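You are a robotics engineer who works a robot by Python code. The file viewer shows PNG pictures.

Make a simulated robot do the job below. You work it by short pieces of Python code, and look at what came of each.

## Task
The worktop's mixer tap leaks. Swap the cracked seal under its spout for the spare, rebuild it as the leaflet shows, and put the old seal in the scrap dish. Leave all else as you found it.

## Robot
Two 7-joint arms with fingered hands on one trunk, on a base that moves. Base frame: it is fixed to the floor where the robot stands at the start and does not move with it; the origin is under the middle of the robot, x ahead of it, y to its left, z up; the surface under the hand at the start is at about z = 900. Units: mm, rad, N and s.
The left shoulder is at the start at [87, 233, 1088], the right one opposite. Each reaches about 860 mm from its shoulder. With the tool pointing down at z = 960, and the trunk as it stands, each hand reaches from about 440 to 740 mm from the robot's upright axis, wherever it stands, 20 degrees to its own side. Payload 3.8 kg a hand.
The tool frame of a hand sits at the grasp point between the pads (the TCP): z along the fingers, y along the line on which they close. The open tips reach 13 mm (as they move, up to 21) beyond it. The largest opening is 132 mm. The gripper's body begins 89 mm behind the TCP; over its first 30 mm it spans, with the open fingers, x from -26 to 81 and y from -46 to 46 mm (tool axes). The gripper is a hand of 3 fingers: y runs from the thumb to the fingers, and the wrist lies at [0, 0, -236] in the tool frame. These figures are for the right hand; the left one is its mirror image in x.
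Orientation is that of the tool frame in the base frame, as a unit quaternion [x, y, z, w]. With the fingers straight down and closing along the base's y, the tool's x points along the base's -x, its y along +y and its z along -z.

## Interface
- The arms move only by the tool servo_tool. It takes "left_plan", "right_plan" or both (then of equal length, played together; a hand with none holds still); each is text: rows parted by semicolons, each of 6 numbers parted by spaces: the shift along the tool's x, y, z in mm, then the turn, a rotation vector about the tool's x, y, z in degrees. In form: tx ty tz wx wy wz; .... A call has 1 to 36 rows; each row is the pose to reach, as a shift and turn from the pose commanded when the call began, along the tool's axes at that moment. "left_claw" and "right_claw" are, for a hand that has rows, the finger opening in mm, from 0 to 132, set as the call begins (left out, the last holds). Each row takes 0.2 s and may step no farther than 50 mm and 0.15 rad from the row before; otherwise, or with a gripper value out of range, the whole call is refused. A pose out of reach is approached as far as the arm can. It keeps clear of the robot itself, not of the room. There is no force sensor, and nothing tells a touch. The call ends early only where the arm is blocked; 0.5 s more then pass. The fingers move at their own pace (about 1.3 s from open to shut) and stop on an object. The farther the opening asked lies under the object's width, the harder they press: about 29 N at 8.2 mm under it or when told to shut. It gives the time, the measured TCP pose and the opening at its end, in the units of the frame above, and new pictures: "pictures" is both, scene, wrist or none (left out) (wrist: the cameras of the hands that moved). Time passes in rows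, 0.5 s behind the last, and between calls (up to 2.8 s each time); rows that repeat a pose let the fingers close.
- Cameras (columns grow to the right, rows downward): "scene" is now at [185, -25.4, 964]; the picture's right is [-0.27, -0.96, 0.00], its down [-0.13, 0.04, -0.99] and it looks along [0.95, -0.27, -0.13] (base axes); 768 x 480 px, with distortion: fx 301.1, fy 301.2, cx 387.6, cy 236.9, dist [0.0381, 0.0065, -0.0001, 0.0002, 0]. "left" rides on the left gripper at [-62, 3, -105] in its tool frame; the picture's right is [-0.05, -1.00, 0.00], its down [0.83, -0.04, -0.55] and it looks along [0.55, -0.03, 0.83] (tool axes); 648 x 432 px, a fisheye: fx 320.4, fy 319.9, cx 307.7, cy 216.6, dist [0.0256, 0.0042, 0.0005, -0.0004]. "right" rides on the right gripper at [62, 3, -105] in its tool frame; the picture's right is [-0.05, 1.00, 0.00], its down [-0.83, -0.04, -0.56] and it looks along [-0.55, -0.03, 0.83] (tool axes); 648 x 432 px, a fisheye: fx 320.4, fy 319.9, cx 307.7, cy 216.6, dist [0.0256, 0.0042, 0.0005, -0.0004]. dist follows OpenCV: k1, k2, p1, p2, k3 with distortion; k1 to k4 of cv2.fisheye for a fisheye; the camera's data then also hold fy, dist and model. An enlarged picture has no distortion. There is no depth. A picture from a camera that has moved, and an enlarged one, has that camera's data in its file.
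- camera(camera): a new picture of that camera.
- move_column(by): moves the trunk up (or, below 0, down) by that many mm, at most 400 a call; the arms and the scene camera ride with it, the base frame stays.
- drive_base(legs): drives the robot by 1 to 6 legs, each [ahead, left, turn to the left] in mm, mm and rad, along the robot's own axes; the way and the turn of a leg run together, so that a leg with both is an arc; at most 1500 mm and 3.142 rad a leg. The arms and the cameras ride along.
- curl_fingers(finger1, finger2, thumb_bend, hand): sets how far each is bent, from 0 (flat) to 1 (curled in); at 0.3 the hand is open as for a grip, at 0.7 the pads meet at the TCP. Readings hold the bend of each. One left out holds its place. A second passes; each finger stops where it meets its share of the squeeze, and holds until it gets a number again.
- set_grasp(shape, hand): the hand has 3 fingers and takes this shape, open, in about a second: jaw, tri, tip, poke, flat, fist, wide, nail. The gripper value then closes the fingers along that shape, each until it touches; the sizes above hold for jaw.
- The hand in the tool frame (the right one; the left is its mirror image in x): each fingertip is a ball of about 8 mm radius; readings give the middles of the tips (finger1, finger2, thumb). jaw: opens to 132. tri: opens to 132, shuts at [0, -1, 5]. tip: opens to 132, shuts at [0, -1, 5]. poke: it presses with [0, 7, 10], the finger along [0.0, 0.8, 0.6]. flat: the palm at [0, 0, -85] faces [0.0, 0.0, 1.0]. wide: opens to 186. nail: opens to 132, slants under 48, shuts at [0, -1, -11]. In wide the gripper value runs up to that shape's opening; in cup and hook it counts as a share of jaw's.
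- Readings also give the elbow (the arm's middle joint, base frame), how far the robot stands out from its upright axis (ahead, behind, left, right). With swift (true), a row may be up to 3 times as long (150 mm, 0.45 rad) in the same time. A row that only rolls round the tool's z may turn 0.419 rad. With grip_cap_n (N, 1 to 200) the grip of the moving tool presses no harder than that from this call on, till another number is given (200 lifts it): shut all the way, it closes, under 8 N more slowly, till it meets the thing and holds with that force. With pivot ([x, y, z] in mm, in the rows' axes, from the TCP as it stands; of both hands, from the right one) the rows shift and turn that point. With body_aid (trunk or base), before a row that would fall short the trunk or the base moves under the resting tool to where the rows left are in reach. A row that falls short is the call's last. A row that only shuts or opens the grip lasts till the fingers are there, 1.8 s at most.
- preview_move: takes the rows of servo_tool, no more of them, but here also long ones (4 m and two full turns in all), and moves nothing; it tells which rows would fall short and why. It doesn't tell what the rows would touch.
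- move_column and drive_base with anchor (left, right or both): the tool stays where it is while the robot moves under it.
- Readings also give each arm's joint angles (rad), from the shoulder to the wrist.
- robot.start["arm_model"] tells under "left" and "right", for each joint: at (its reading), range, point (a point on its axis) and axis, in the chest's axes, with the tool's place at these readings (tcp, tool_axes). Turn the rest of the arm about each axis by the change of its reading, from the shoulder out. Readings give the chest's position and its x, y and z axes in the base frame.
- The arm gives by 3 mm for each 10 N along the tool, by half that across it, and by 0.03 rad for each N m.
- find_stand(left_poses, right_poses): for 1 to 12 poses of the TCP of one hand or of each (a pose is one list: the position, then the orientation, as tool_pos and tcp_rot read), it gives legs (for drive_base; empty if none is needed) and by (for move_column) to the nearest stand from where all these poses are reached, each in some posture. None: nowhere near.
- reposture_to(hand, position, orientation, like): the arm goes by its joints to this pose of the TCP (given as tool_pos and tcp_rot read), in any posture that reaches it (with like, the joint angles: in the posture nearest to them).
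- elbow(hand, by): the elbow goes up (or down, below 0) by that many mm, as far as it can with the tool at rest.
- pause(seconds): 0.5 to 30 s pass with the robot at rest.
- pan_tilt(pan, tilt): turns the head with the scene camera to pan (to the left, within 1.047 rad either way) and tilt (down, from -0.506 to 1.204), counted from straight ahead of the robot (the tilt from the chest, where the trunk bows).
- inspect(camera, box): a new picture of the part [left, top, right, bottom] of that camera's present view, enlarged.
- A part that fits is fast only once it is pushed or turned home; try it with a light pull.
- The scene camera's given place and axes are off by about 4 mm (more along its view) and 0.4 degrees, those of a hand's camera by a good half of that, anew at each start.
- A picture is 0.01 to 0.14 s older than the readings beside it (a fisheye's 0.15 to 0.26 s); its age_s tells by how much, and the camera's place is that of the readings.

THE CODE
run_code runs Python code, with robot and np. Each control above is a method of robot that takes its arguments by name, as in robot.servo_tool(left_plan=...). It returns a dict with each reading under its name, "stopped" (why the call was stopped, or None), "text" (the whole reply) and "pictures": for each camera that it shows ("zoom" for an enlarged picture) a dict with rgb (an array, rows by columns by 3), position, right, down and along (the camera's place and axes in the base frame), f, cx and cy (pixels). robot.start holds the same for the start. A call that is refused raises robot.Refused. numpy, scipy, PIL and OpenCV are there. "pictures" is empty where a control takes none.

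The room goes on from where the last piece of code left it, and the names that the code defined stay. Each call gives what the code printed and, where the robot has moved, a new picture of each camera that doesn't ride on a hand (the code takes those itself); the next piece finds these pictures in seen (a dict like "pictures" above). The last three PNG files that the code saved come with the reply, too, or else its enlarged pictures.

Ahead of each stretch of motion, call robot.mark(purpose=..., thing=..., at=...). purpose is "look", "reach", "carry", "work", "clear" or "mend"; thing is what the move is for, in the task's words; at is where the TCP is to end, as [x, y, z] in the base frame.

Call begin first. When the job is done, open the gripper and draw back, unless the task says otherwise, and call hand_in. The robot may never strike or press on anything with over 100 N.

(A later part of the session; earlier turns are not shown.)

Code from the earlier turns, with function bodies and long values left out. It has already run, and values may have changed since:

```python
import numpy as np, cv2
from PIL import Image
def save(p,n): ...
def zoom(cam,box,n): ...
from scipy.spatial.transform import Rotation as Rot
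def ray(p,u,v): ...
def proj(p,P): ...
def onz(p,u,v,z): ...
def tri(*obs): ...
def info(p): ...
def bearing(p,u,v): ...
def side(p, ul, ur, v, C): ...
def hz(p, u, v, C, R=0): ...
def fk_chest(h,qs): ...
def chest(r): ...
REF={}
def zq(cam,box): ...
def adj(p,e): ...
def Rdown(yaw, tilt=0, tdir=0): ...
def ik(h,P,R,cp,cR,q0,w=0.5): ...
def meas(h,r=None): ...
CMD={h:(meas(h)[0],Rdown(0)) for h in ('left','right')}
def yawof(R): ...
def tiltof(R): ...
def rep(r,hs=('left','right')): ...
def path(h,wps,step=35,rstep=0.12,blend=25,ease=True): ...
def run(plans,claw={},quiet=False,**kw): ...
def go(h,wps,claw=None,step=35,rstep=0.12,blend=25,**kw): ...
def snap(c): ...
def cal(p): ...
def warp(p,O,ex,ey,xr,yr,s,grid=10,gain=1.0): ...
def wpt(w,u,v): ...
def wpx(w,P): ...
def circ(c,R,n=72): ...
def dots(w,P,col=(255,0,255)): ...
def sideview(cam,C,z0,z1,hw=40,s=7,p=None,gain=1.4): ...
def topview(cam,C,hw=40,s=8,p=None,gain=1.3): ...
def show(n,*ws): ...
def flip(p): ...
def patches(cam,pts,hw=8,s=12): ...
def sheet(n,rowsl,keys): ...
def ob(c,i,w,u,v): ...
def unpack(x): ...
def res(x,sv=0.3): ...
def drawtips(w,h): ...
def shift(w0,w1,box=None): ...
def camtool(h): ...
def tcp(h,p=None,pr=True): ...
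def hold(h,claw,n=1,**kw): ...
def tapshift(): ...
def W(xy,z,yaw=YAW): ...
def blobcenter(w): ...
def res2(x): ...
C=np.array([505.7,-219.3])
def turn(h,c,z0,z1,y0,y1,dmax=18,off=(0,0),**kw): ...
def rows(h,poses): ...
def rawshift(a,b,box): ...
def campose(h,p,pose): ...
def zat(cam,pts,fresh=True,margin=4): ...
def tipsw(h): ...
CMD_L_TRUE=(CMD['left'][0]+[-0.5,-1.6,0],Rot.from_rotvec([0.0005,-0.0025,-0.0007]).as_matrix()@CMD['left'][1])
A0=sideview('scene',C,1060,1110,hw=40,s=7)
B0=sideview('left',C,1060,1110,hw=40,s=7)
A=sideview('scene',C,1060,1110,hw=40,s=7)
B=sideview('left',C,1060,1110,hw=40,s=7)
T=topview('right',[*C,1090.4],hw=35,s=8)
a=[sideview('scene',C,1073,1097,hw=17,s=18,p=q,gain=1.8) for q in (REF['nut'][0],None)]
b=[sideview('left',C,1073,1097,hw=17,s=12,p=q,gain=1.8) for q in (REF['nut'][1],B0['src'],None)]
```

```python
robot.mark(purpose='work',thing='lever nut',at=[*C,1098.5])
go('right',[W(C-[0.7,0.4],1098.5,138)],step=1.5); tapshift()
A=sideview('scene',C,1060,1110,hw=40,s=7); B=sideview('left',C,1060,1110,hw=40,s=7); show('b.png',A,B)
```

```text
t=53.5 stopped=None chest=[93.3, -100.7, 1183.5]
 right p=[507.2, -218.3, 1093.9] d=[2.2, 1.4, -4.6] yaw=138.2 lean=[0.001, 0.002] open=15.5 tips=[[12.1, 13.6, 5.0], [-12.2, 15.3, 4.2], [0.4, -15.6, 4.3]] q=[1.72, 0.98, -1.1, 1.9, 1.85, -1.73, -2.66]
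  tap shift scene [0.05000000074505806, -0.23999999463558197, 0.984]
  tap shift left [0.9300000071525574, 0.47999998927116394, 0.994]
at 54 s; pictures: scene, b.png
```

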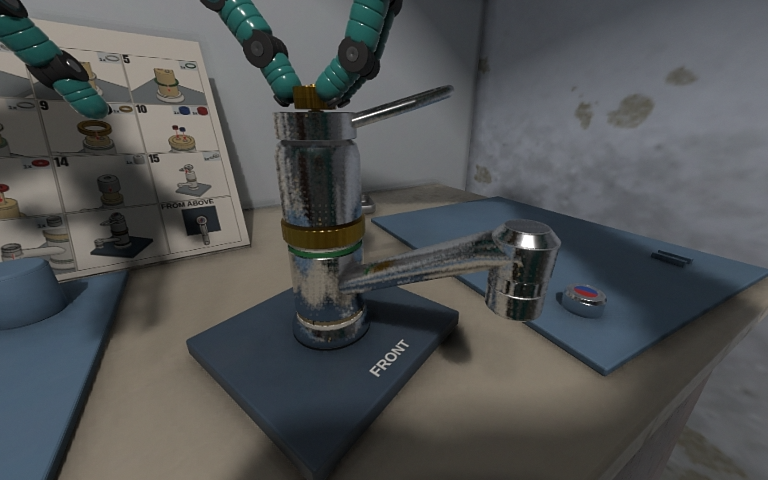

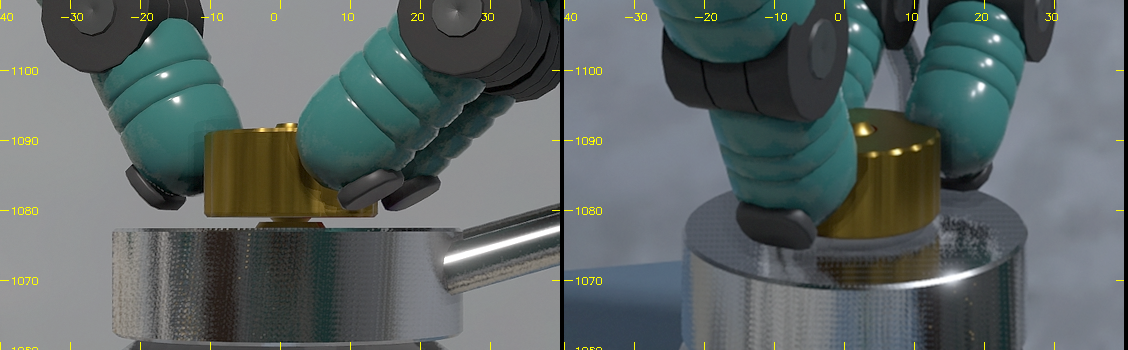

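```python
c1=C-[0.7,0.4]
robot.mark(purpose='reach',thing='lever nut',at=[*c1,1090])
go('right',[W(c1,1092,138)],step=4,quiet=True)
hold('right',31,n=2)
run({'right':[W(c1,1097,138)]+turn('right',c1,1097,1097,138,-165,dmax=23)},quiet=True)
A1_=sideview('scene',C,1060,1110,hw=40,s=7); B1_=sideview('left',C,1060,1110,hw=40,s=7); show('a.png',A1_,B1_)
run({'right':[W(c1,1097,-165),W(c1,1096,-165),W(c1,1093,-165),W(c1,1091,-165),W(c1,1090,-165)]},{'right':22})
A=sideview('scene',C,1060,1110,hw=40,s=7); B=sideview('left',C,1060,1110,hw=40,s=7); show('b.png',A,B)
T=topview('right',[*C,1090.4],hw=35,s=8); dots(T,circ([*C,1090.4],12.4)); show('c.png',T)
```

```text
t=55.8 stopped=None chest=[93.1, -100.3, 1183.4]
 right p=[506.3, -218.7, 1092.9] d=[1.3, 1.0, 0.9] yaw=138.3 lean=[0.001, 0.002] open=31.8 tips=[[12.0, 23.8, 4.9], [-11.6, 25.0, 5.0], [0.3, -25.1, 3.3]] q=[1.72, 0.98, -1.1, 1.9, 1.85, -1.73, -2.66]
t=61.1 stopped=None chest=[94.1, -100.0, 1183.4]
 right p=[505.0, -221.1, 1090.5] d=[0.0, -1.4, 0.5] yaw=-165.1 lean=[-0.002, -0.002] open=22.4 tips=[[12.9, 18.7, 5.2], [-12.0, 18.7, 5.5], [0.7, -21.1, 4.5]] q=[2.18, 1.05, -1.71, 1.92, 2.08, -1.36, 2.49]
at 61 s; pictures: scene, a.png, b.png, c.png
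```

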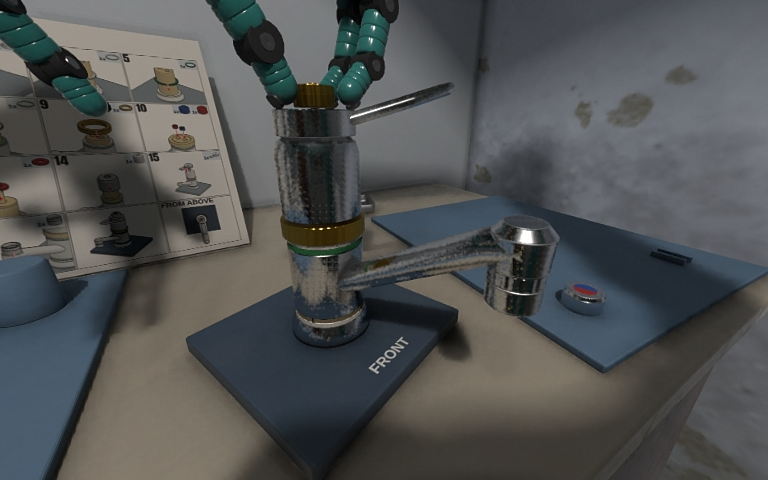

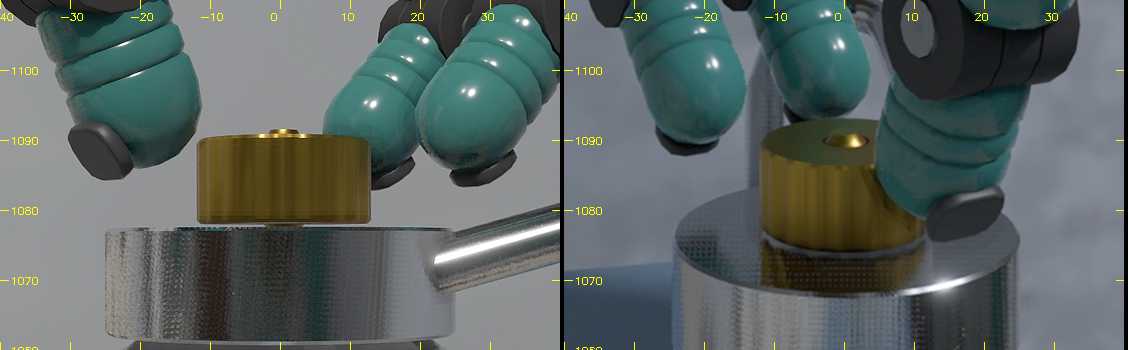

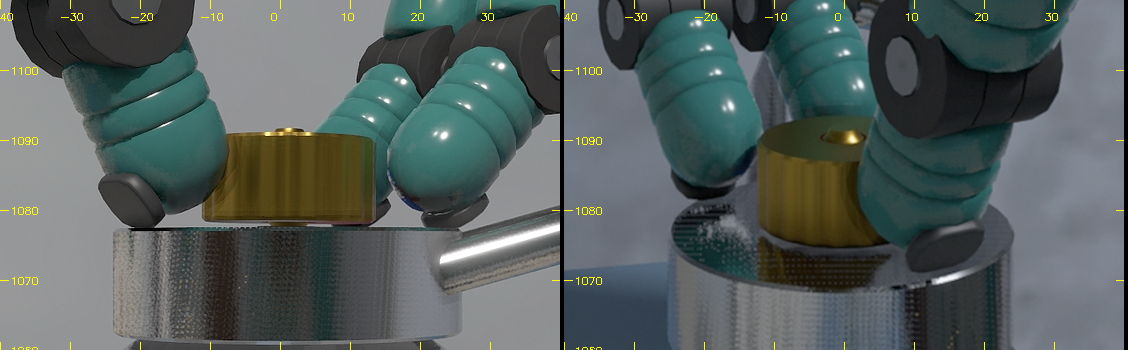

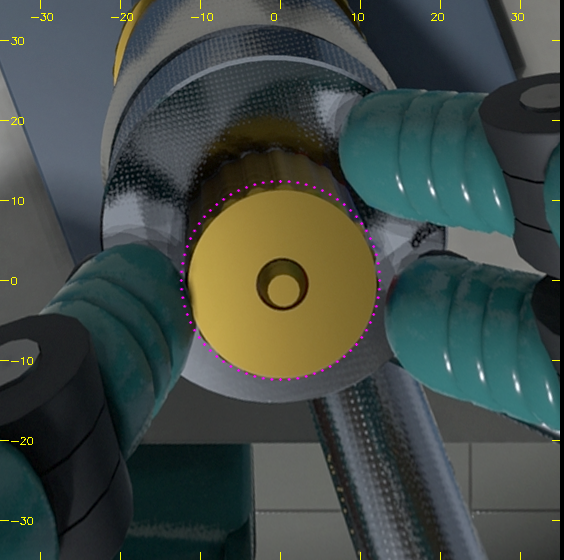

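```python
robot.mark(purpose='work',thing='lever nut',at=[*C,1093])
run({'right':[W(C,1090,-165)]*3},{'right':8})
A0=sideview('scene',C,1065,1105,hw=28,s=10)
run({'right':turn('right',C,1090.5,1092.5,-165,-40,dmax=12)}); tapshift()
A=sideview('scene',C,1065,1105,hw=28,s=10); show('a.png',A0,A); B=sideview('left',C,1060,1110,hw=40,s=7); show('b.png',B)
```

```text
t=62.3 stopped=None chest=[94.1, -99.8, 1183.4]
 right p=[504.3, -219.2, 1090.2] d=[-1.4, 0.1, 0.2] yaw=-165.1 lean=[-0.004, -0.003] open=16.4 tips=[[12.4, 12.8, 3.9], [-12.4, 14.3, 4.6], [0.4, -16.9, 3.5]] q=[2.18, 1.05, -1.71, 1.91, 2.08, -1.36, 2.49]
t=65.1 stopped=None chest=[92.7, -100.7, 1183.8]
 right p=[505.8, -220.7, 1090.9] d=[0.1, -1.4, -1.6] yaw=-40.0 lean=[0.004, 0.001] open=15.8 tips=[[12.0, 13.7, 4.9], [-12.4, 14.3, 4.6], [0.0, -16.3, 3.0]] q=[1.96, 1.04, -1.43, 1.91, 1.96, -1.52, 0.39]
  tap shift scene [0.019999999552965164, -0.20999999344348907, 0.982]
  tap shift left [0.33000001311302185, -0.23000000417232513, 0.995]
at 65 s; pictures: scene, a.png, b.png
```

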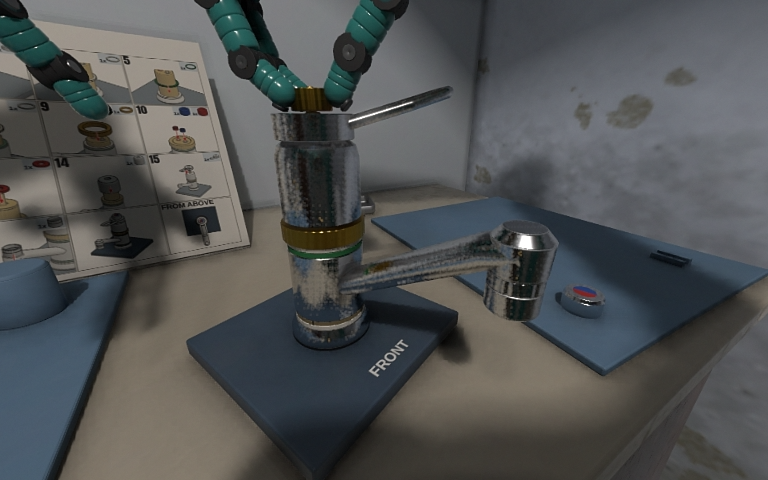

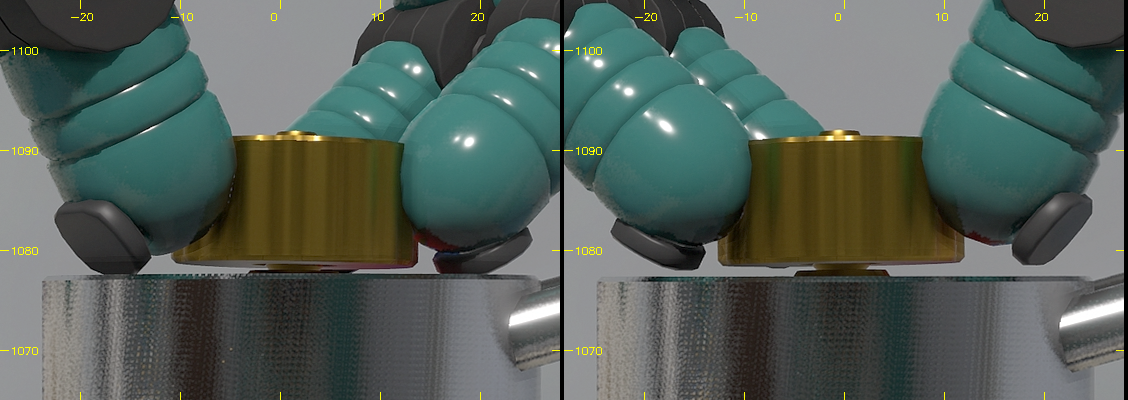

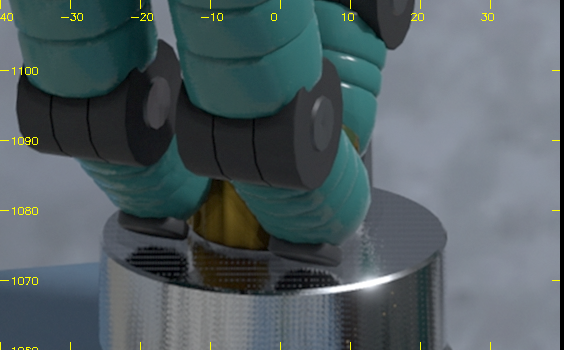

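```python
robot.mark(purpose='work',thing='lever nut',at=[*C,1095])
run({'right':turn('right',C,1092.5,1095,-40,138,dmax=14)}); tapshift()
A=sideview('scene',C,1065,1105,hw=28,s=10); B=sideview('left',C,1065,1105,hw=28,s=10); show('a.png',A,B)
```

```text
t=68.3 stopped=None chest=[93.6, -100.4, 1182.9]
 right p=[505.9, -219.4, 1092.8] d=[0.2, -0.1, -2.2] yaw=137.9 lean=[-0.0, 0.004] open=15.2 tips=[[12.0, 13.7, 4.9], [-12.4, 14.3, 4.6], [0.4, -15.7, 4.3]] q=[1.72, 0.99, -1.1, 1.9, 1.85, -1.73, -2.65]
  tap shift scene [0.12999999523162842, -0.03999999910593033, 0.984]
  tap shift left [0.4699999988079071, 0.03999999910593033, 0.993]
at 68 s; pictures: scene, a.png
```

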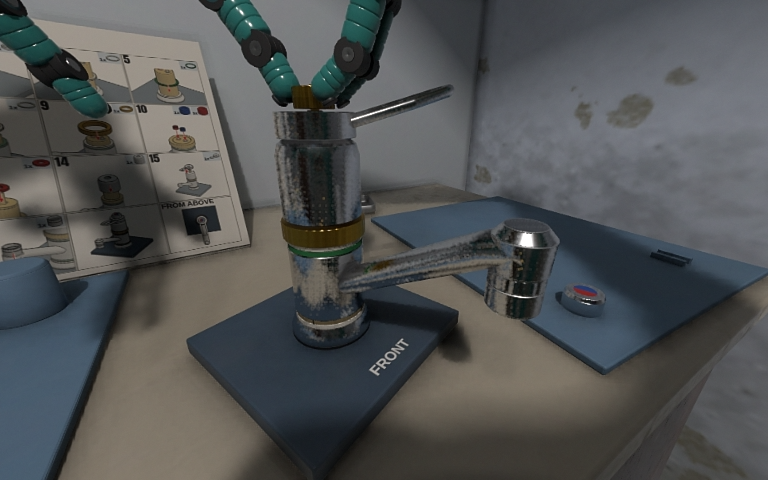

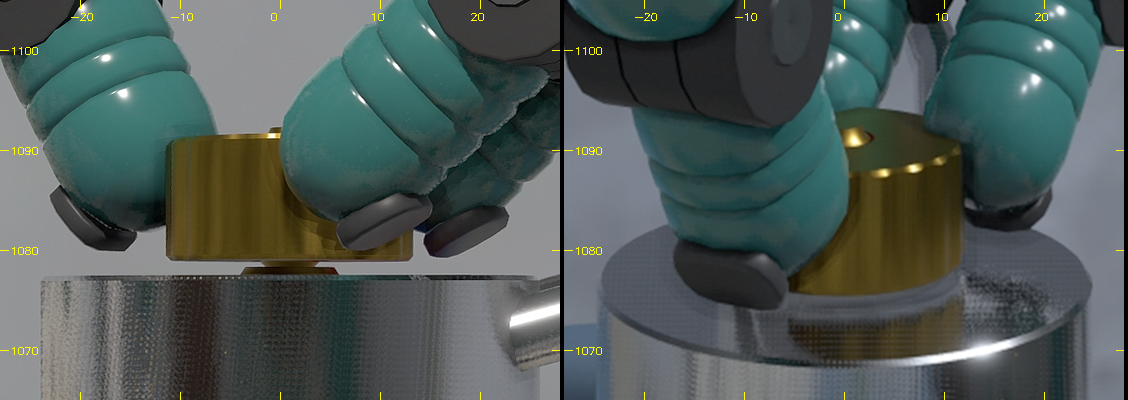

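```python
robot.mark(purpose='work',thing='lever nut',at=[*C,1102])
go('right',[W(C,1102,138)],step=1.8); tapshift()
A=sideview('scene',C,1050,1115,hw=40,s=7); B=sideview('left',C,1050,1115,hw=40,s=7); show('a.png',A,B)
```

```text
t=69.7 stopped=None chest=[93.0, -100.6, 1182.9]
 right p=[506.1, -219.6, 1103.2] d=[0.4, -0.3, 1.2] yaw=137.9 lean=[0.0, 0.006] open=7.2 tips=[[12.1, 11.3, 4.8], [-12.2, 10.3, 5.4], [-0.1, -12.2, 4.2]] q=[1.74, 0.99, -1.09, 1.89, 1.87, -1.74, -2.66]
  tap shift scene [0.10000000149011612, -0.03999999910593033, 0.984]
  tap shift left [0.5, 1.5, 0.992]
at 70 s; pictures: scene, a.png
```

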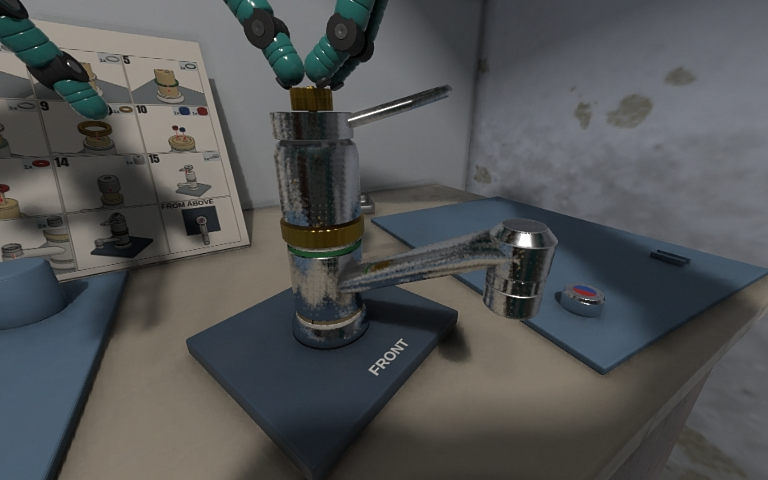

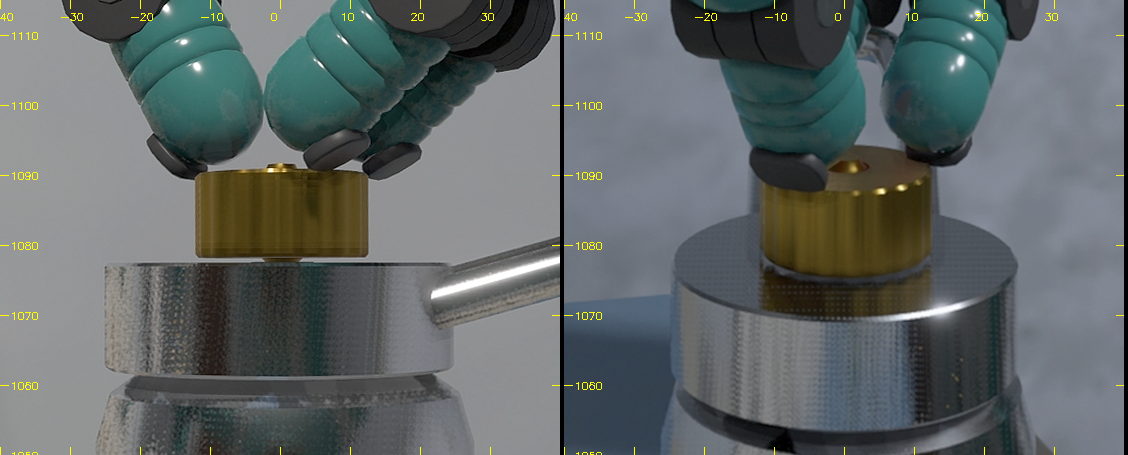

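```python
robot.mark(purpose='mend',thing='lever nut',at=[*C,1091])
run({'right':[W(C,1103,138),W(C,1103,138)]+turn('right',C,1103,1100,138,-165,dmax=23)},{'right':27},quiet=True)
run({'right':[W(C,1097,-165),W(C,1093.5,-165),W(C,1091.2,-165)]},{'right':23})
robot.mark(purpose='work',thing='lever nut',at=[*C,1086])
run({'right':[W(C,1091.2,-165)]*3},{'right':8})
A0=sideview('scene',C,1065,1105,hw=28,s=10)
go('right',[W(C,1086,-165)],step=2.5)
A1_=sideview('scene',C,1065,1105,hw=28,s=10); show('a.png',A0,A1_)
run({'right':turn('right',C,1086,1086,-165,-125,dmax=7)}); tcp('right'); tapshift()
A=sideview('scene',C,1065,1105,hw=28,s=10); B=sideview('left',C,1065,1105,hw=28,s=10); show('b.png',A,B)
```

```text
t=74.6 stopped=None chest=[93.0, -100.5, 1183.3]
 right p=[504.5, -218.9, 1092.0] d=[-1.2, 0.4, 0.8] yaw=-165.1 lean=[0.0, -0.002] open=22.0 tips=[[12.5, 18.9, 5.6], [-11.8, 19.0, 4.4], [-0.3, -20.9, 4.7]] q=[2.19, 1.04, -1.74, 1.91, 2.09, -1.35, 2.48]
t=75.8 stopped=None chest=[92.8, -100.3, 1183.4]
 right p=[504.3, -218.5, 1092.0] d=[-1.4, 0.8, 0.8] yaw=-165.1 lean=[0.0, -0.002] open=16.9 tips=[[12.4, 14.5, 3.5], [-11.9, 14.9, 5.1], [0.2, -15.9, 2.0]] q=[2.19, 1.04, -1.74, 1.91, 2.09, -1.35, 2.48]
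t=76.8 stopped=None chest=[91.0, -101.4, 1183.0]
 right p=[505.4, -217.5, 1090.9] d=[-0.3, 1.8, 4.9] yaw=-165.1 lean=[0.008, -0.001] open=17.0 tips=[[12.4, 14.5, 3.5], [-11.9, 14.9, 5.1], [0.2, -15.9, 2.0]] q=[2.19, 1.04, -1.74, 1.91, 2.09, -1.34, 2.48]
t=78.5 stopped=None chest=[93.3, -100.9, 1183.0]
 right p=[505.0, -217.6, 1090.6] d=[-0.7, 1.7, 4.6] yaw=-125.1 lean=[0.005, -0.002] open=17.0 tips=[[12.4, 14.5, 3.5], [-12.0, 14.2, 3.7], [0.2, -15.9, 2.0]] q=[2.11, 1.05, -1.64, 1.92, 2.04, -1.4, 1.82]
  true right [505.83, -218.87, 1088.32] d [0.13, 0.43, 2.32] yaw -125.19 lean [0.007, 0.0023]
  tap shift scene [0.05000000074505806, 0.019999999552965164, 0.984]
  tap shift left [-0.49000000953674316, -0.23000000417232513, 0.995]
at 78 s; pictures: scene, a.png, b.png
```

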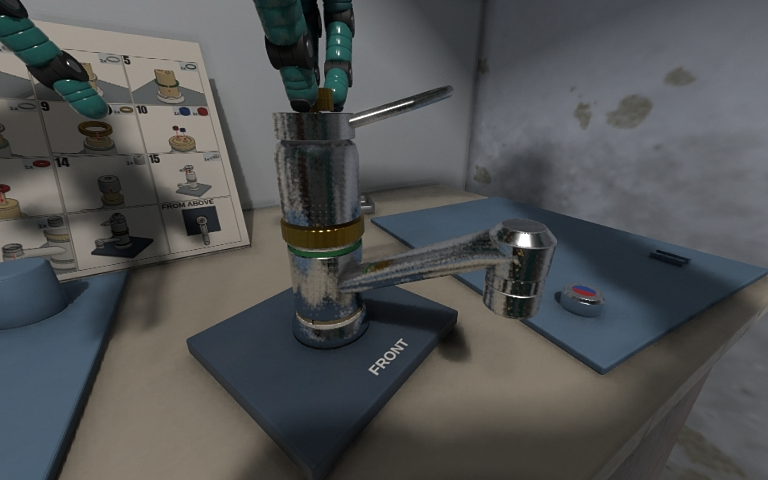

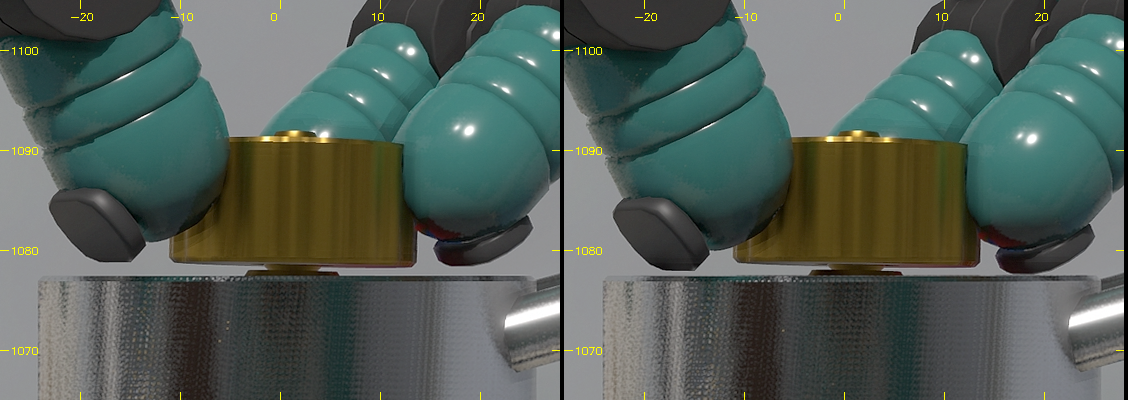

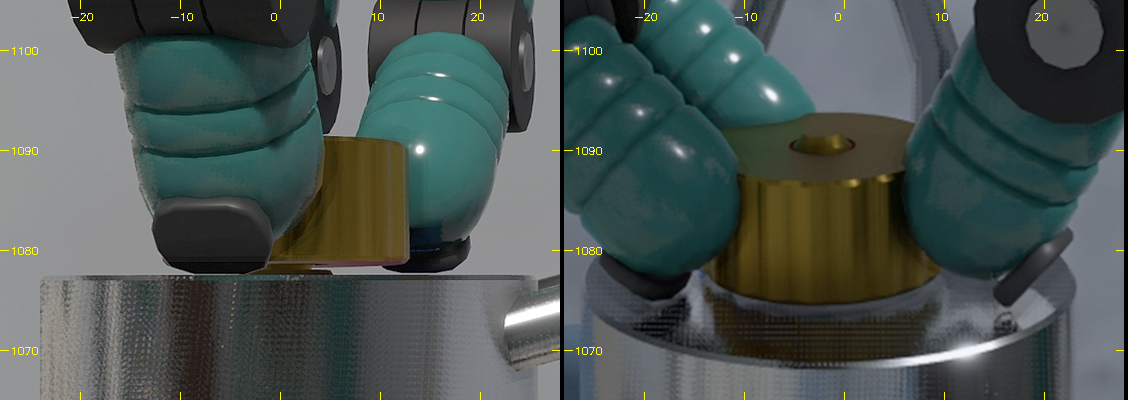

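```python
import os,glob
fs=sorted(os.listdir('.')); print(len(fs)); print([f for f in fs if 'zoom' not in f][:400])
```

```text
17
['.link', '.mark', '.new', '.shown', 'a.png', 'b.png', 'c.png', 'l.png', 'now.json', 'pics', 'printed.txt', 'r.png', 'ref.pkl', 'z0.png', 'z1.png', 'z2.png', 'z3.png']
at 78 s; pictures: none, as the robot has not moved
```

```python
fs=sorted(os.listdir('pics')); print(len(fs)); print(fs[165:215])
im=Image.open('pics/'+[f for f in fs if f.endswith('png')][180]); print(im.info)
```

```text
732
['105_scene.png', '106_zoom.json', '106_zoom.png', '107_scene.json', '107_scene.png', '108_scene.json', '108_scene.png', '109_zoom.json', '109_zoom.png', '110_scene.json', '110_scene.png', '111_scene.json', '111_scene.png', '112_zoom.json', '112_zoom.png', '113_scene.json', '113_scene.png', '114_scene.json', '114_scene.png', '115_zoom.json', '115_zoom.png', '116_scene.json', '116_scene.png', '117_scene.json', '117_scene.png', '118_zoom.json', '118_zoom.png', '119_left.json', '119_left.png', '120_left.json', '120_left.png', '121_zoom.json', '121_zoom.png', '122_left.json', '122_left.png', '123_left.json', '123_left.png', '124_zoom.json', '124_zoom.png', '125_left.json', '125_left.png', '126_left.json', '126_left.png', '127_zoom.json', '127_zoom.png', '128_left.json', '128_left.png', '129_left.json', '129_left.png', '130_zoom.json']
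{}
at 78 s; pictures: none, as the robot has not moved
```

```python
import json
def load(f):
    d=json.load(open('pics/'+f+'.json')); d={k:(np.array(v) if isinstance(v,list) else v) for k,v in d.items()}; d['rgb']=np.array(Image.open('pics/'+f+'.png').convert('RGB')); return d
nm=sorted({f.rsplit('.',1)[0] for f in os.listdir('pics')},key=lambda s:int(s.split('_')[0]))
print([n for n in nm if 178<=int(n.split('_')[0])<=225])
print(json.load(open('pics/'+nm[190]+'.json')))
```

```text
['178_right', '180_right', '182_right', '183_scene', '184_zoom', '185_right', '186_zoom', '187_scene', '189_right', '190_scene', '191_zoom', '192_right', '193_left', '194_zoom', '195_right', '196_scene', '198_right', '199_scene', '200_zoom', '201_left', '202_zoom', '203_scene', '204_zoom', '205_right', '206_left', '207_zoom', '208_right', '209_right', '210_zoom', '211_right', '212_scene', '214_right', '215_scene', '216_zoom', '217_right', '219_right', '220_scene', '221_zoom', '222_right', '223_left', '224_zoom', '225_scene']
{'position': [299.4, -150.1, 1080.9], 'right': [-0.5219, -0.853, 0.0], 'down': [-0.3164, 0.1936, -0.9287], 'along': [0.7922, -0.4846, -0.3709], 'f': 1126.8, 'cx': 701.5, 'cy': 756.0, 'age_s': 0.033}
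at 78 s; pictures: none, as the robot has not moved
```

```python
ws=[]
for n in ['183_scene','190_scene','203_scene']:
    q=load(n); q['cam']='scene'; print(n,q['position'],q.get('age_s')); ws.append(sideview('scene',C,890,1110,hw=45,s=4,p=q,gain=1.6))
show('a.png',*ws)
ws=[]
for n in ['184_zoom','191_zoom','204_zoom']:
    q=load(n); q['cam']='scene'; ws.append(sideview('scene',C,1056,1100,hw=30,s=7,p=q,gain=1.6))
show('b.png',*ws)
zoom('scene',[60,215,188,295],'c.png');
```

```text
183_scene [ 299.3 -150.  1080.4] 0.025
190_scene [ 299.2 -149.9 1080.4] 0.04
203_scene [ 299.4 -150.1 1080.3] 0.054
at 78 s; pictures: a.png, b.png, c.png
```

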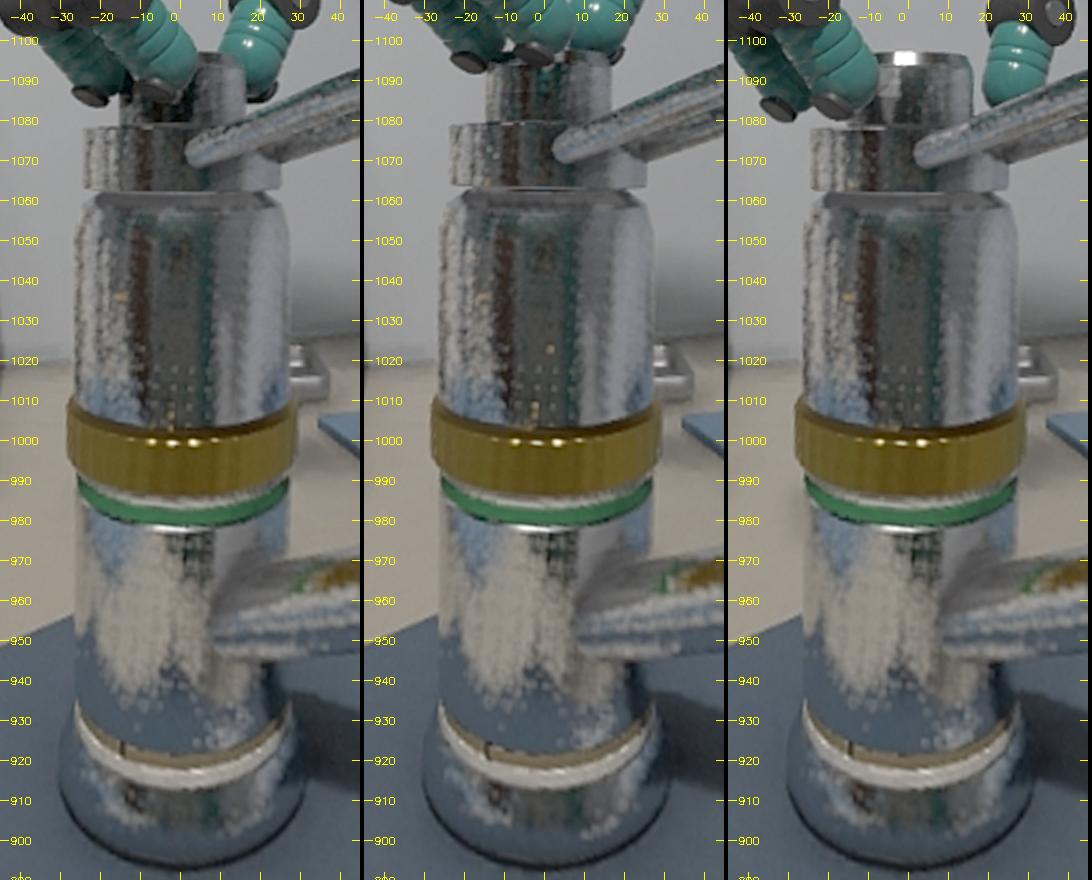

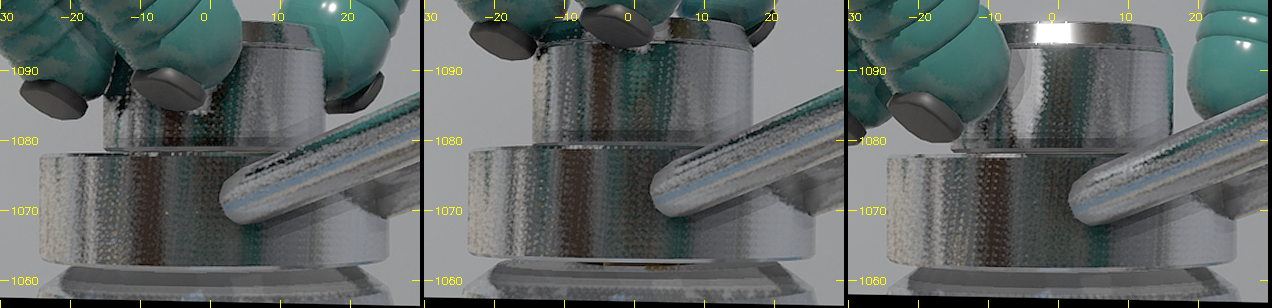

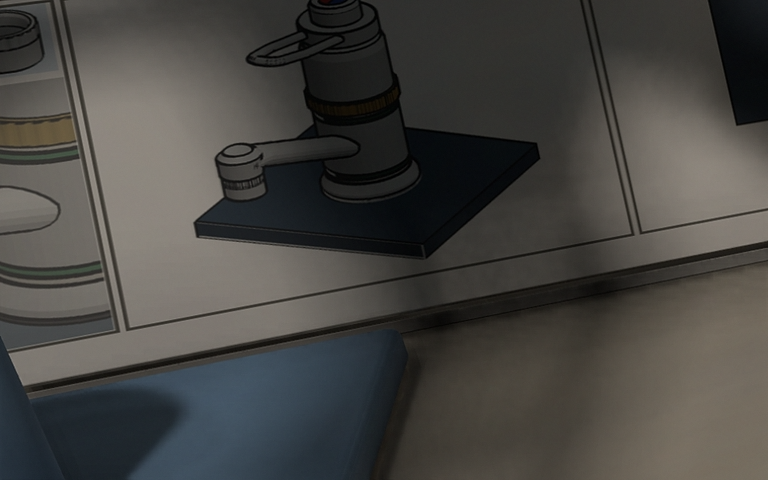

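```python
nm=sorted({f.rsplit('.',1)[0] for f in os.listdir('pics')},key=lambda s:int(s.split('_')[0]))
sel=[]
for n in nm:
    if int(n.split('_')[0])>226 and 'zoom' in n:
        d=json.load(open('pics/'+n+'.json'))
        if abs(d['position'][0]-299)<5:
            q=load(n); q['cam']='scene'; uv=proj(cal(q),[[*C,1058],[*C,1085]])
            if 0<uv[0,1]<478 and 0<uv[1,1]<480 and 0<uv[0,0]<768: sel.append((n,q))
print([n for n,q in sel])
ims=[]
for n,q in sel:
    w=sideview('scene',C,1055,1083,hw=29,s=7,p=q,gain=1.7); cv2.putText(w['im'],n[:3],(40,40),0,0.6,(255,0,0),2); ims.append(w['im'])
while len(ims)%3: ims.append(ims[0]*0)
Image.fromarray(np.vstack([np.hstack(ims[i:i+3]) for i in range(0,len(ims),3)])).save('a.png')
```

```text
['238_zoom', '253_zoom', '267_zoom', '277_zoom', '288_zoom', '309_zoom', '317_zoom', '326_zoom', '336_zoom', '353_zoom', '401_zoom']
at 78 s; pictures: a.png
```

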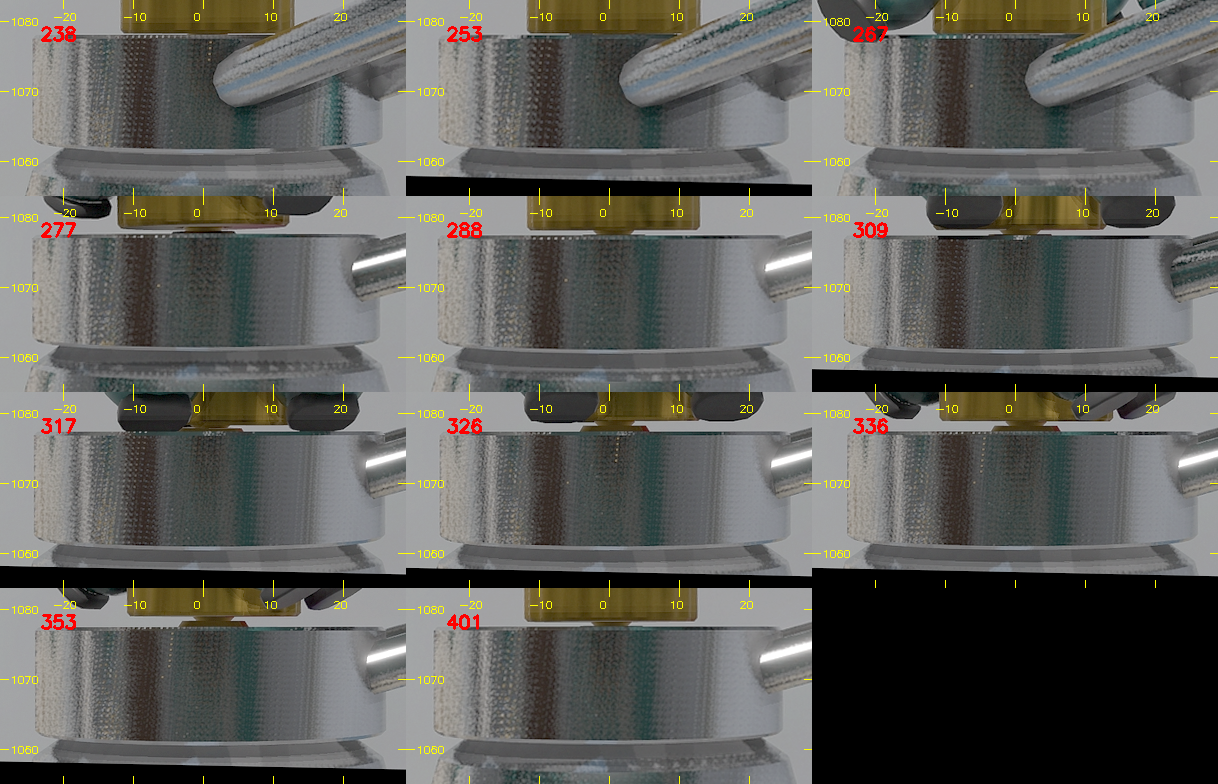

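```python
robot.mark(purpose='work',thing='lever nut',at=[*C,1101])
go('right',[W(C,1098,-125)],step=3)
A0=sideview('scene',C,1065,1110,hw=28,s=10); B0=sideview('left',C,1065,1110,hw=28,s=10); show('a.png',A0,B0)
go('right',[W(C,1101,-125)],step=1.5); tapshift()
A=sideview('scene',C,1065,1110,hw=28,s=10); B=sideview('left',C,1065,1110,hw=28,s=10); show('b.png',A,B)
```

```text
t=79.8 stopped=None chest=[93.9, -100.3, 1181.8]
 right p=[504.2, -218.7, 1093.0] d=[-1.5, 0.6, -5.0] yaw=-125.0 lean=[-0.003, -0.004] open=16.4 tips=[[12.4, 14.5, 3.5], [-12.6, 13.4, 5.5], [0.2, -15.9, 2.0]] q=[2.12, 1.05, -1.63, 1.91, 2.05, -1.41, 1.81]
t=81.1 stopped=None chest=[93.6, -101.1, 1183.6]
 right p=[505.2, -218.9, 1102.6] d=[-0.5, 0.4, 1.6] yaw=-125.0 lean=[0.001, -0.002] open=7.0 tips=[[11.8, 10.7, 4.8], [-11.8, 10.7, 4.8], [0.3, -11.8, 3.9]] q=[2.13, 1.05, -1.62, 1.89, 2.06, -1.43, 1.8]
  tap shift scene [-0.009999999776482582, -0.07000000029802322, 0.981]
  tap shift left [0.05000000074505806, 0.3199999928474426, 0.994]
at 81 s; pictures: scene, a.png, b.png
```

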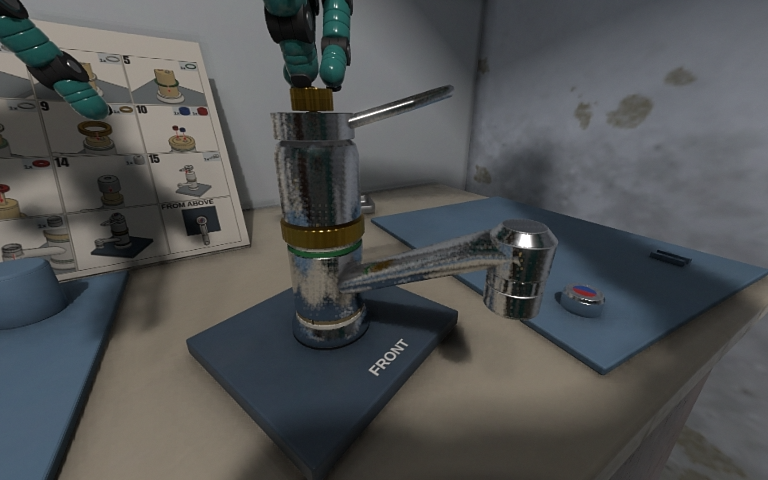

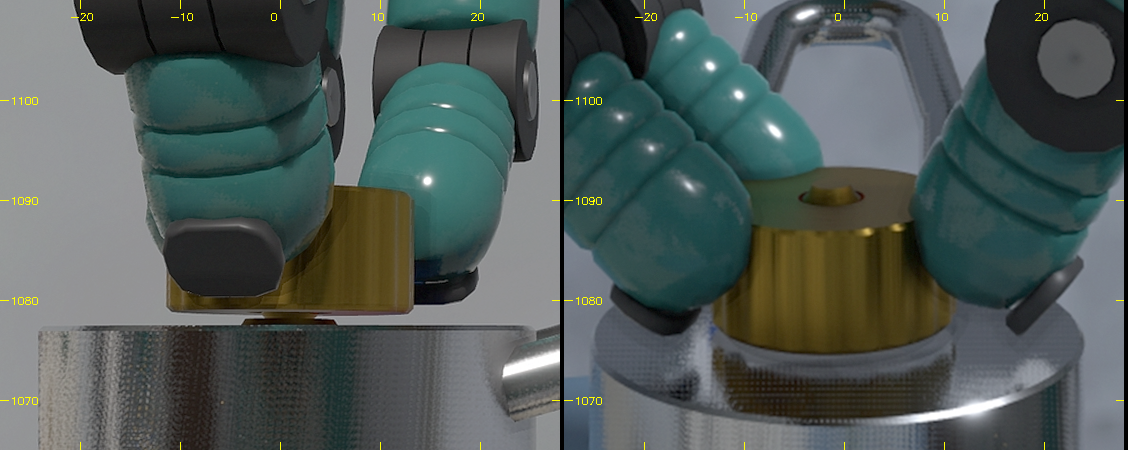

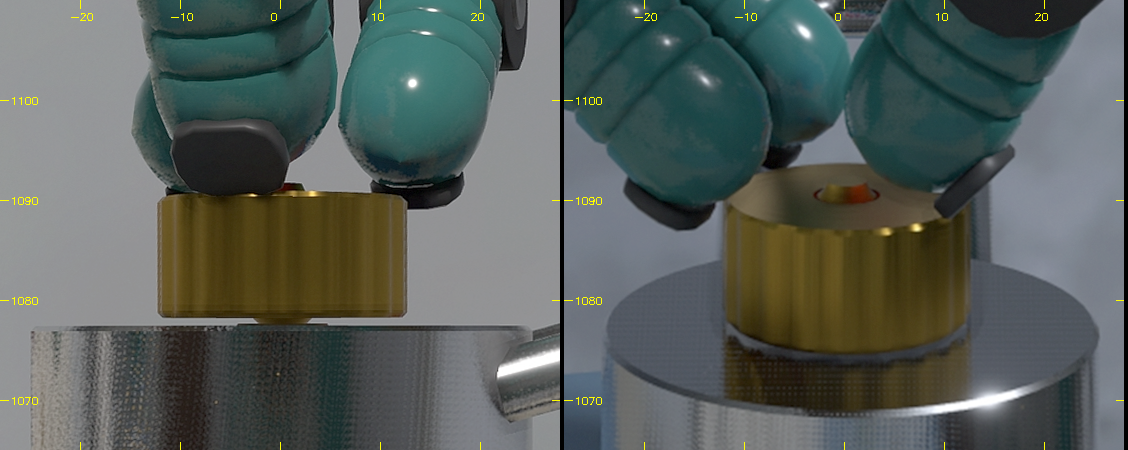

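```python
robot.mark(purpose='mend',thing='lever nut',at=[*C,1090])
run({'right':[W(C,1102,-125),W(C,1102,-125),W(C,1099,-125),W(C,1094,-125),W(C,1091,-125),W(C,1090,-125)]},{'right':23},quiet=True)
robot.mark(purpose='work',thing='lever nut',at=[*C,1090])
run({'right':[W(C,1090,-125)]*3},{'right':8})
seq=[sideview('left',C,1075,1097,hw=17,s=12,gain=1.8)]; tops=[topview('right',[*C,1090.4],hw=17,s=12)]
for y in (-120,-115,-110,-105):
    r=run({'right':[W(C,1090,y)]},quiet=True); print(y,yawof(meas('right')[1]).round(2),r['right_fingertips'])
    seq.append(sideview('left',C,1075,1097,hw=17,s=12,gain=1.8)); tops.append(topview('right',[*C,1090.4],hw=17,s=12))
Image.fromarray(np.vstack([w['im'][40:200] for w in seq])).resize((816,1600)).save('a.png')
show('b.png',tops[0],tops[2],tops[4])
```

```text
t=84.0 stopped=None chest=[93.9, -101.1, 1183.5]
 right p=[505.5, -218.4, 1089.6] d=[-0.2, 0.9, -0.4] yaw=-125.0 lean=[-0.001, -0.003] open=18.6 tips=[[12.2, 11.8, 4.1], [-12.0, 12.3, 5.2], [0.1, -17.2, 2.8]] q=[2.11, 1.05, -1.63, 1.91, 2.04, -1.41, 1.82]
-120 -120.25 [[12.2, 11.8, 4.1], [-12.0, 12.3, 5.2], [0.1, -17.2, 2.8]]
-115 -115.0 [[12.2, 11.8, 4.1], [-12.0, 12.3, 5.2], [0.1, -17.2, 2.8]]
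-110 -110.11 [[12.2, 11.8, 4.1], [-12.0, 12.3, 5.2], [0.1, -17.2, 2.8]]
-105 -104.79 [[12.2, 11.8, 4.1], [-12.3, 12.8, 4.0], [0.1, -17.2, 2.8]]
at 86 s; pictures: scene, a.png, b.png
```

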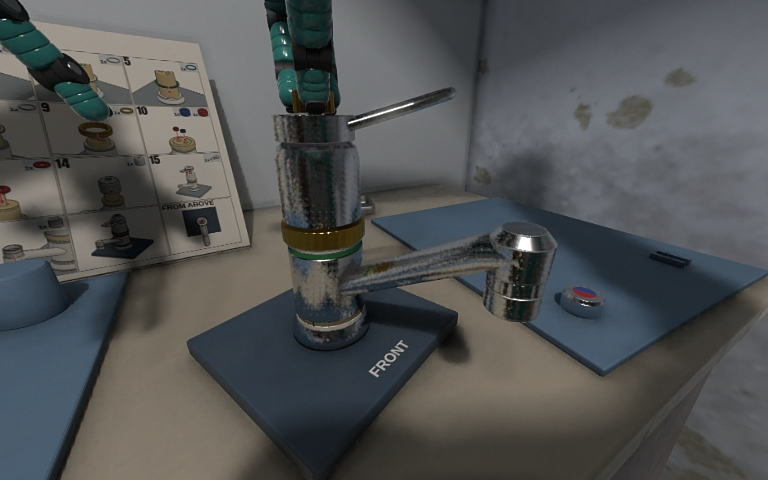

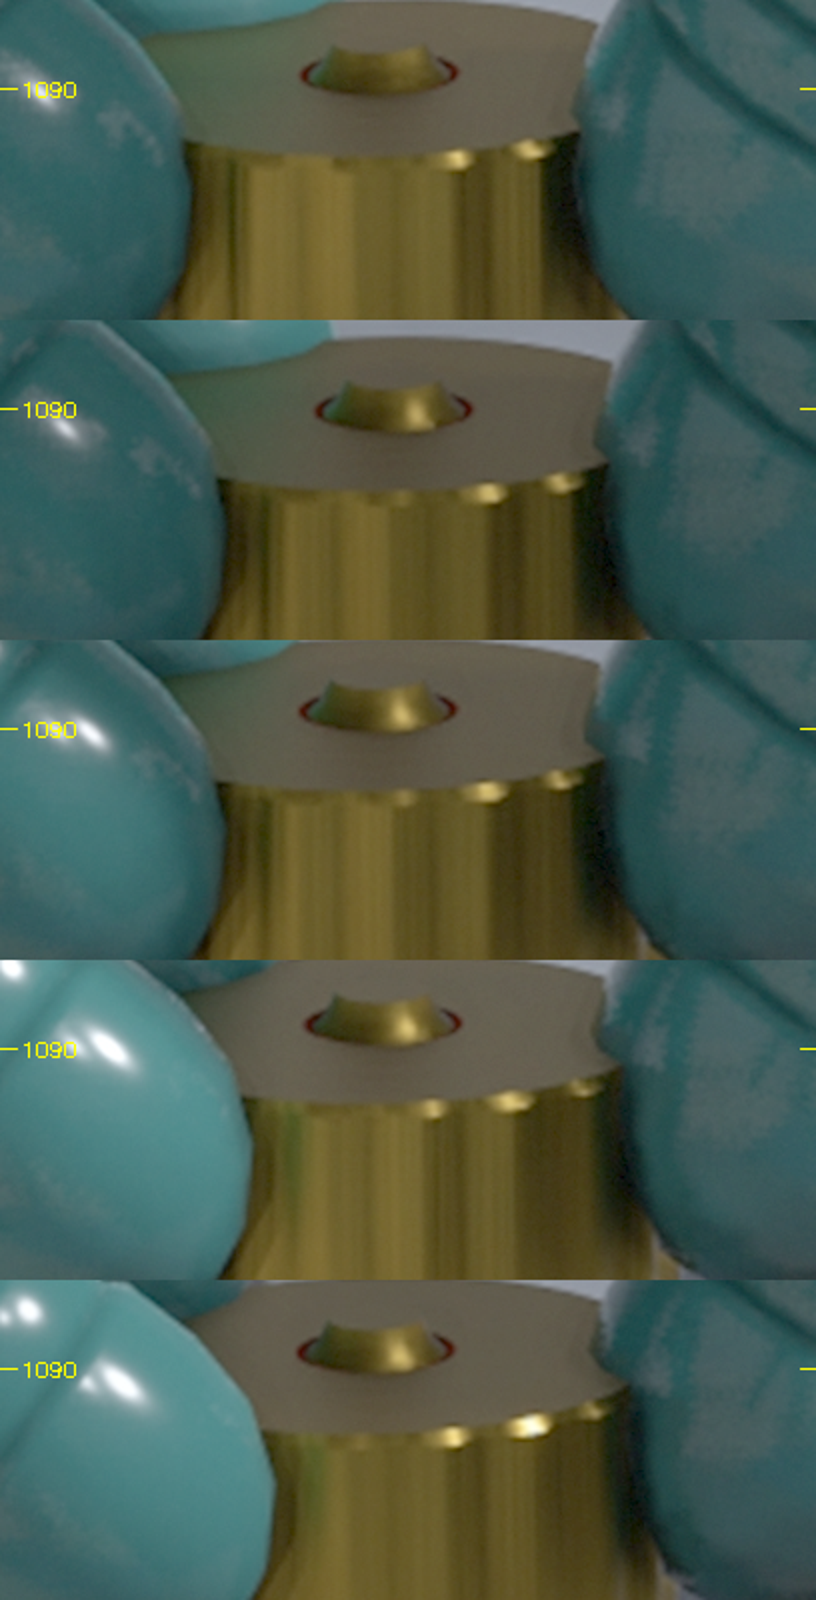

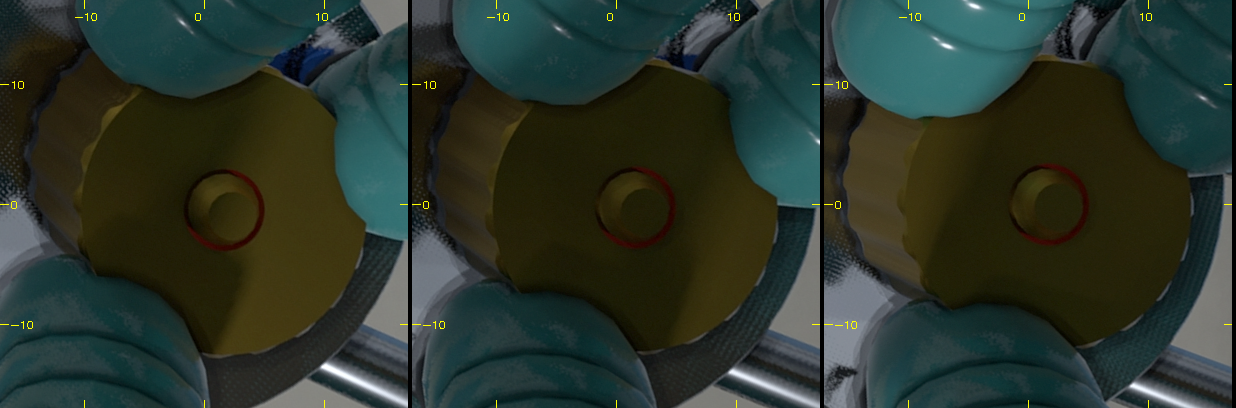

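```python
robot.mark(purpose='work',thing='lever nut',at=[*C,1095])
run({'right':turn('right',C,1090,1090.5,-105,138,dmax=16)+[W(C,1092.5,138),W(C,1094.5,138)]}); tapshift()
A=sideview('scene',C,1068,1100,hw=20,s=14); B=sideview('left',C,1068,1100,hw=20,s=14); show('a.png',A,B)
```

```text
t=90.2 stopped=None chest=[93.8, -101.0, 1182.9]
 right p=[506.1, -219.7, 1092.7] d=[0.4, -0.4, -1.8] yaw=138.1 lean=[-0.003, -0.001] open=18.1 tips=[[12.2, 11.8, 4.1], [-12.1, 13.2, 5.1], [0.1, -17.2, 2.8]] q=[1.74, 0.99, -1.14, 1.9, 1.86, -1.71, -2.66]
  tap shift scene [0.05999999865889549, -0.12999999523162842, 0.984]
  tap shift left [0.3100000023841858, -0.27000001072883606, 0.996]
at 90 s; pictures: scene, a.png
```

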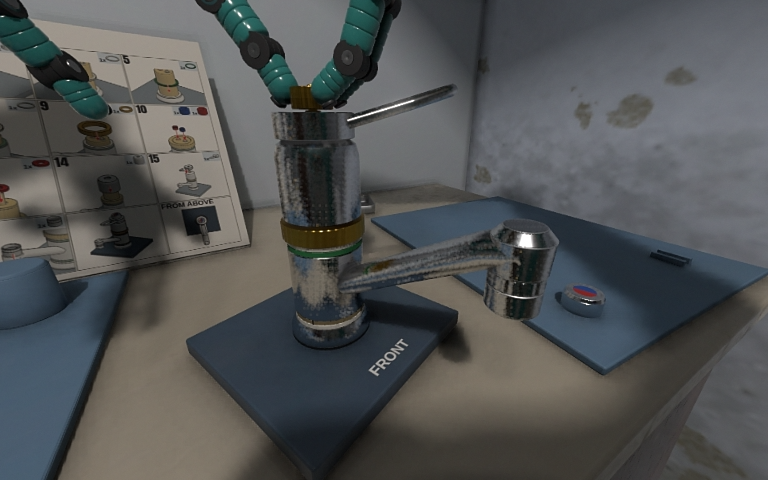

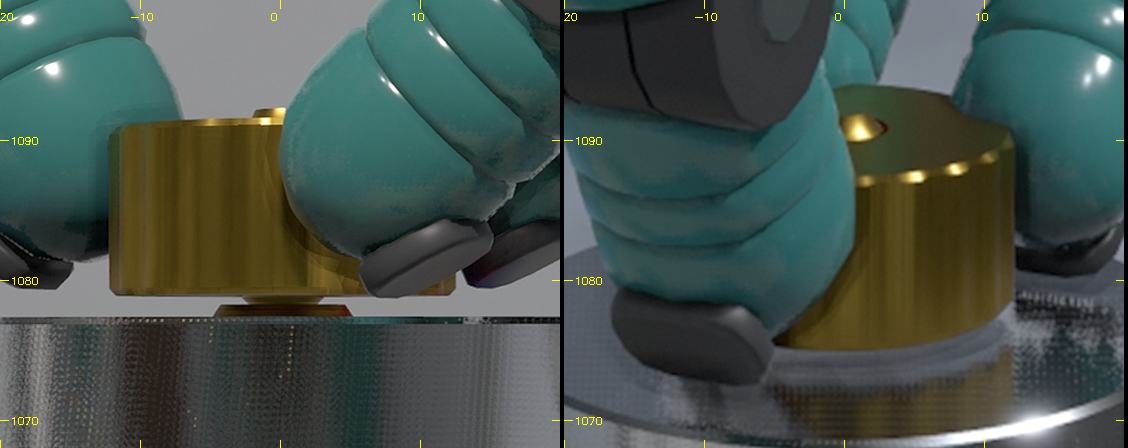

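```python
robot.mark(purpose='mend',thing='lever',at=[*C,1072])
go('right',[W(C,1092,138)],step=4,quiet=True)
run({'right':[W(C,1092,138),W(C,1097,138),W(C,1104,136)]+turn('right',C,1104,1098,136,88,dmax=8)},{'right':62})
T=topview('right',[C[0],C[1]-35,1085],hw=70,s=5); show('c.png',T)
A=sideview('scene',C,1040,1110,hw=50,s=6); B=sideview('left',C,1040,1110,hw=50,s=6); show('a.png',A,B)
```

```text
t=94.0 stopped=None chest=[93.8, -100.8, 1182.6]
 right p=[505.7, -220.2, 1098.7] d=[0.0, -0.9, 0.7] yaw=87.9 lean=[0.0, 0.0] open=61.7 tips=[[12.6, 39.1, 5.0], [-12.3, 38.7, 6.6], [0.1, -40.4, 4.9]] q=[1.81, 1.01, -1.2, 1.9, 1.9, -1.67, -1.8]
at 94 s; pictures: scene, c.png, a.png
```

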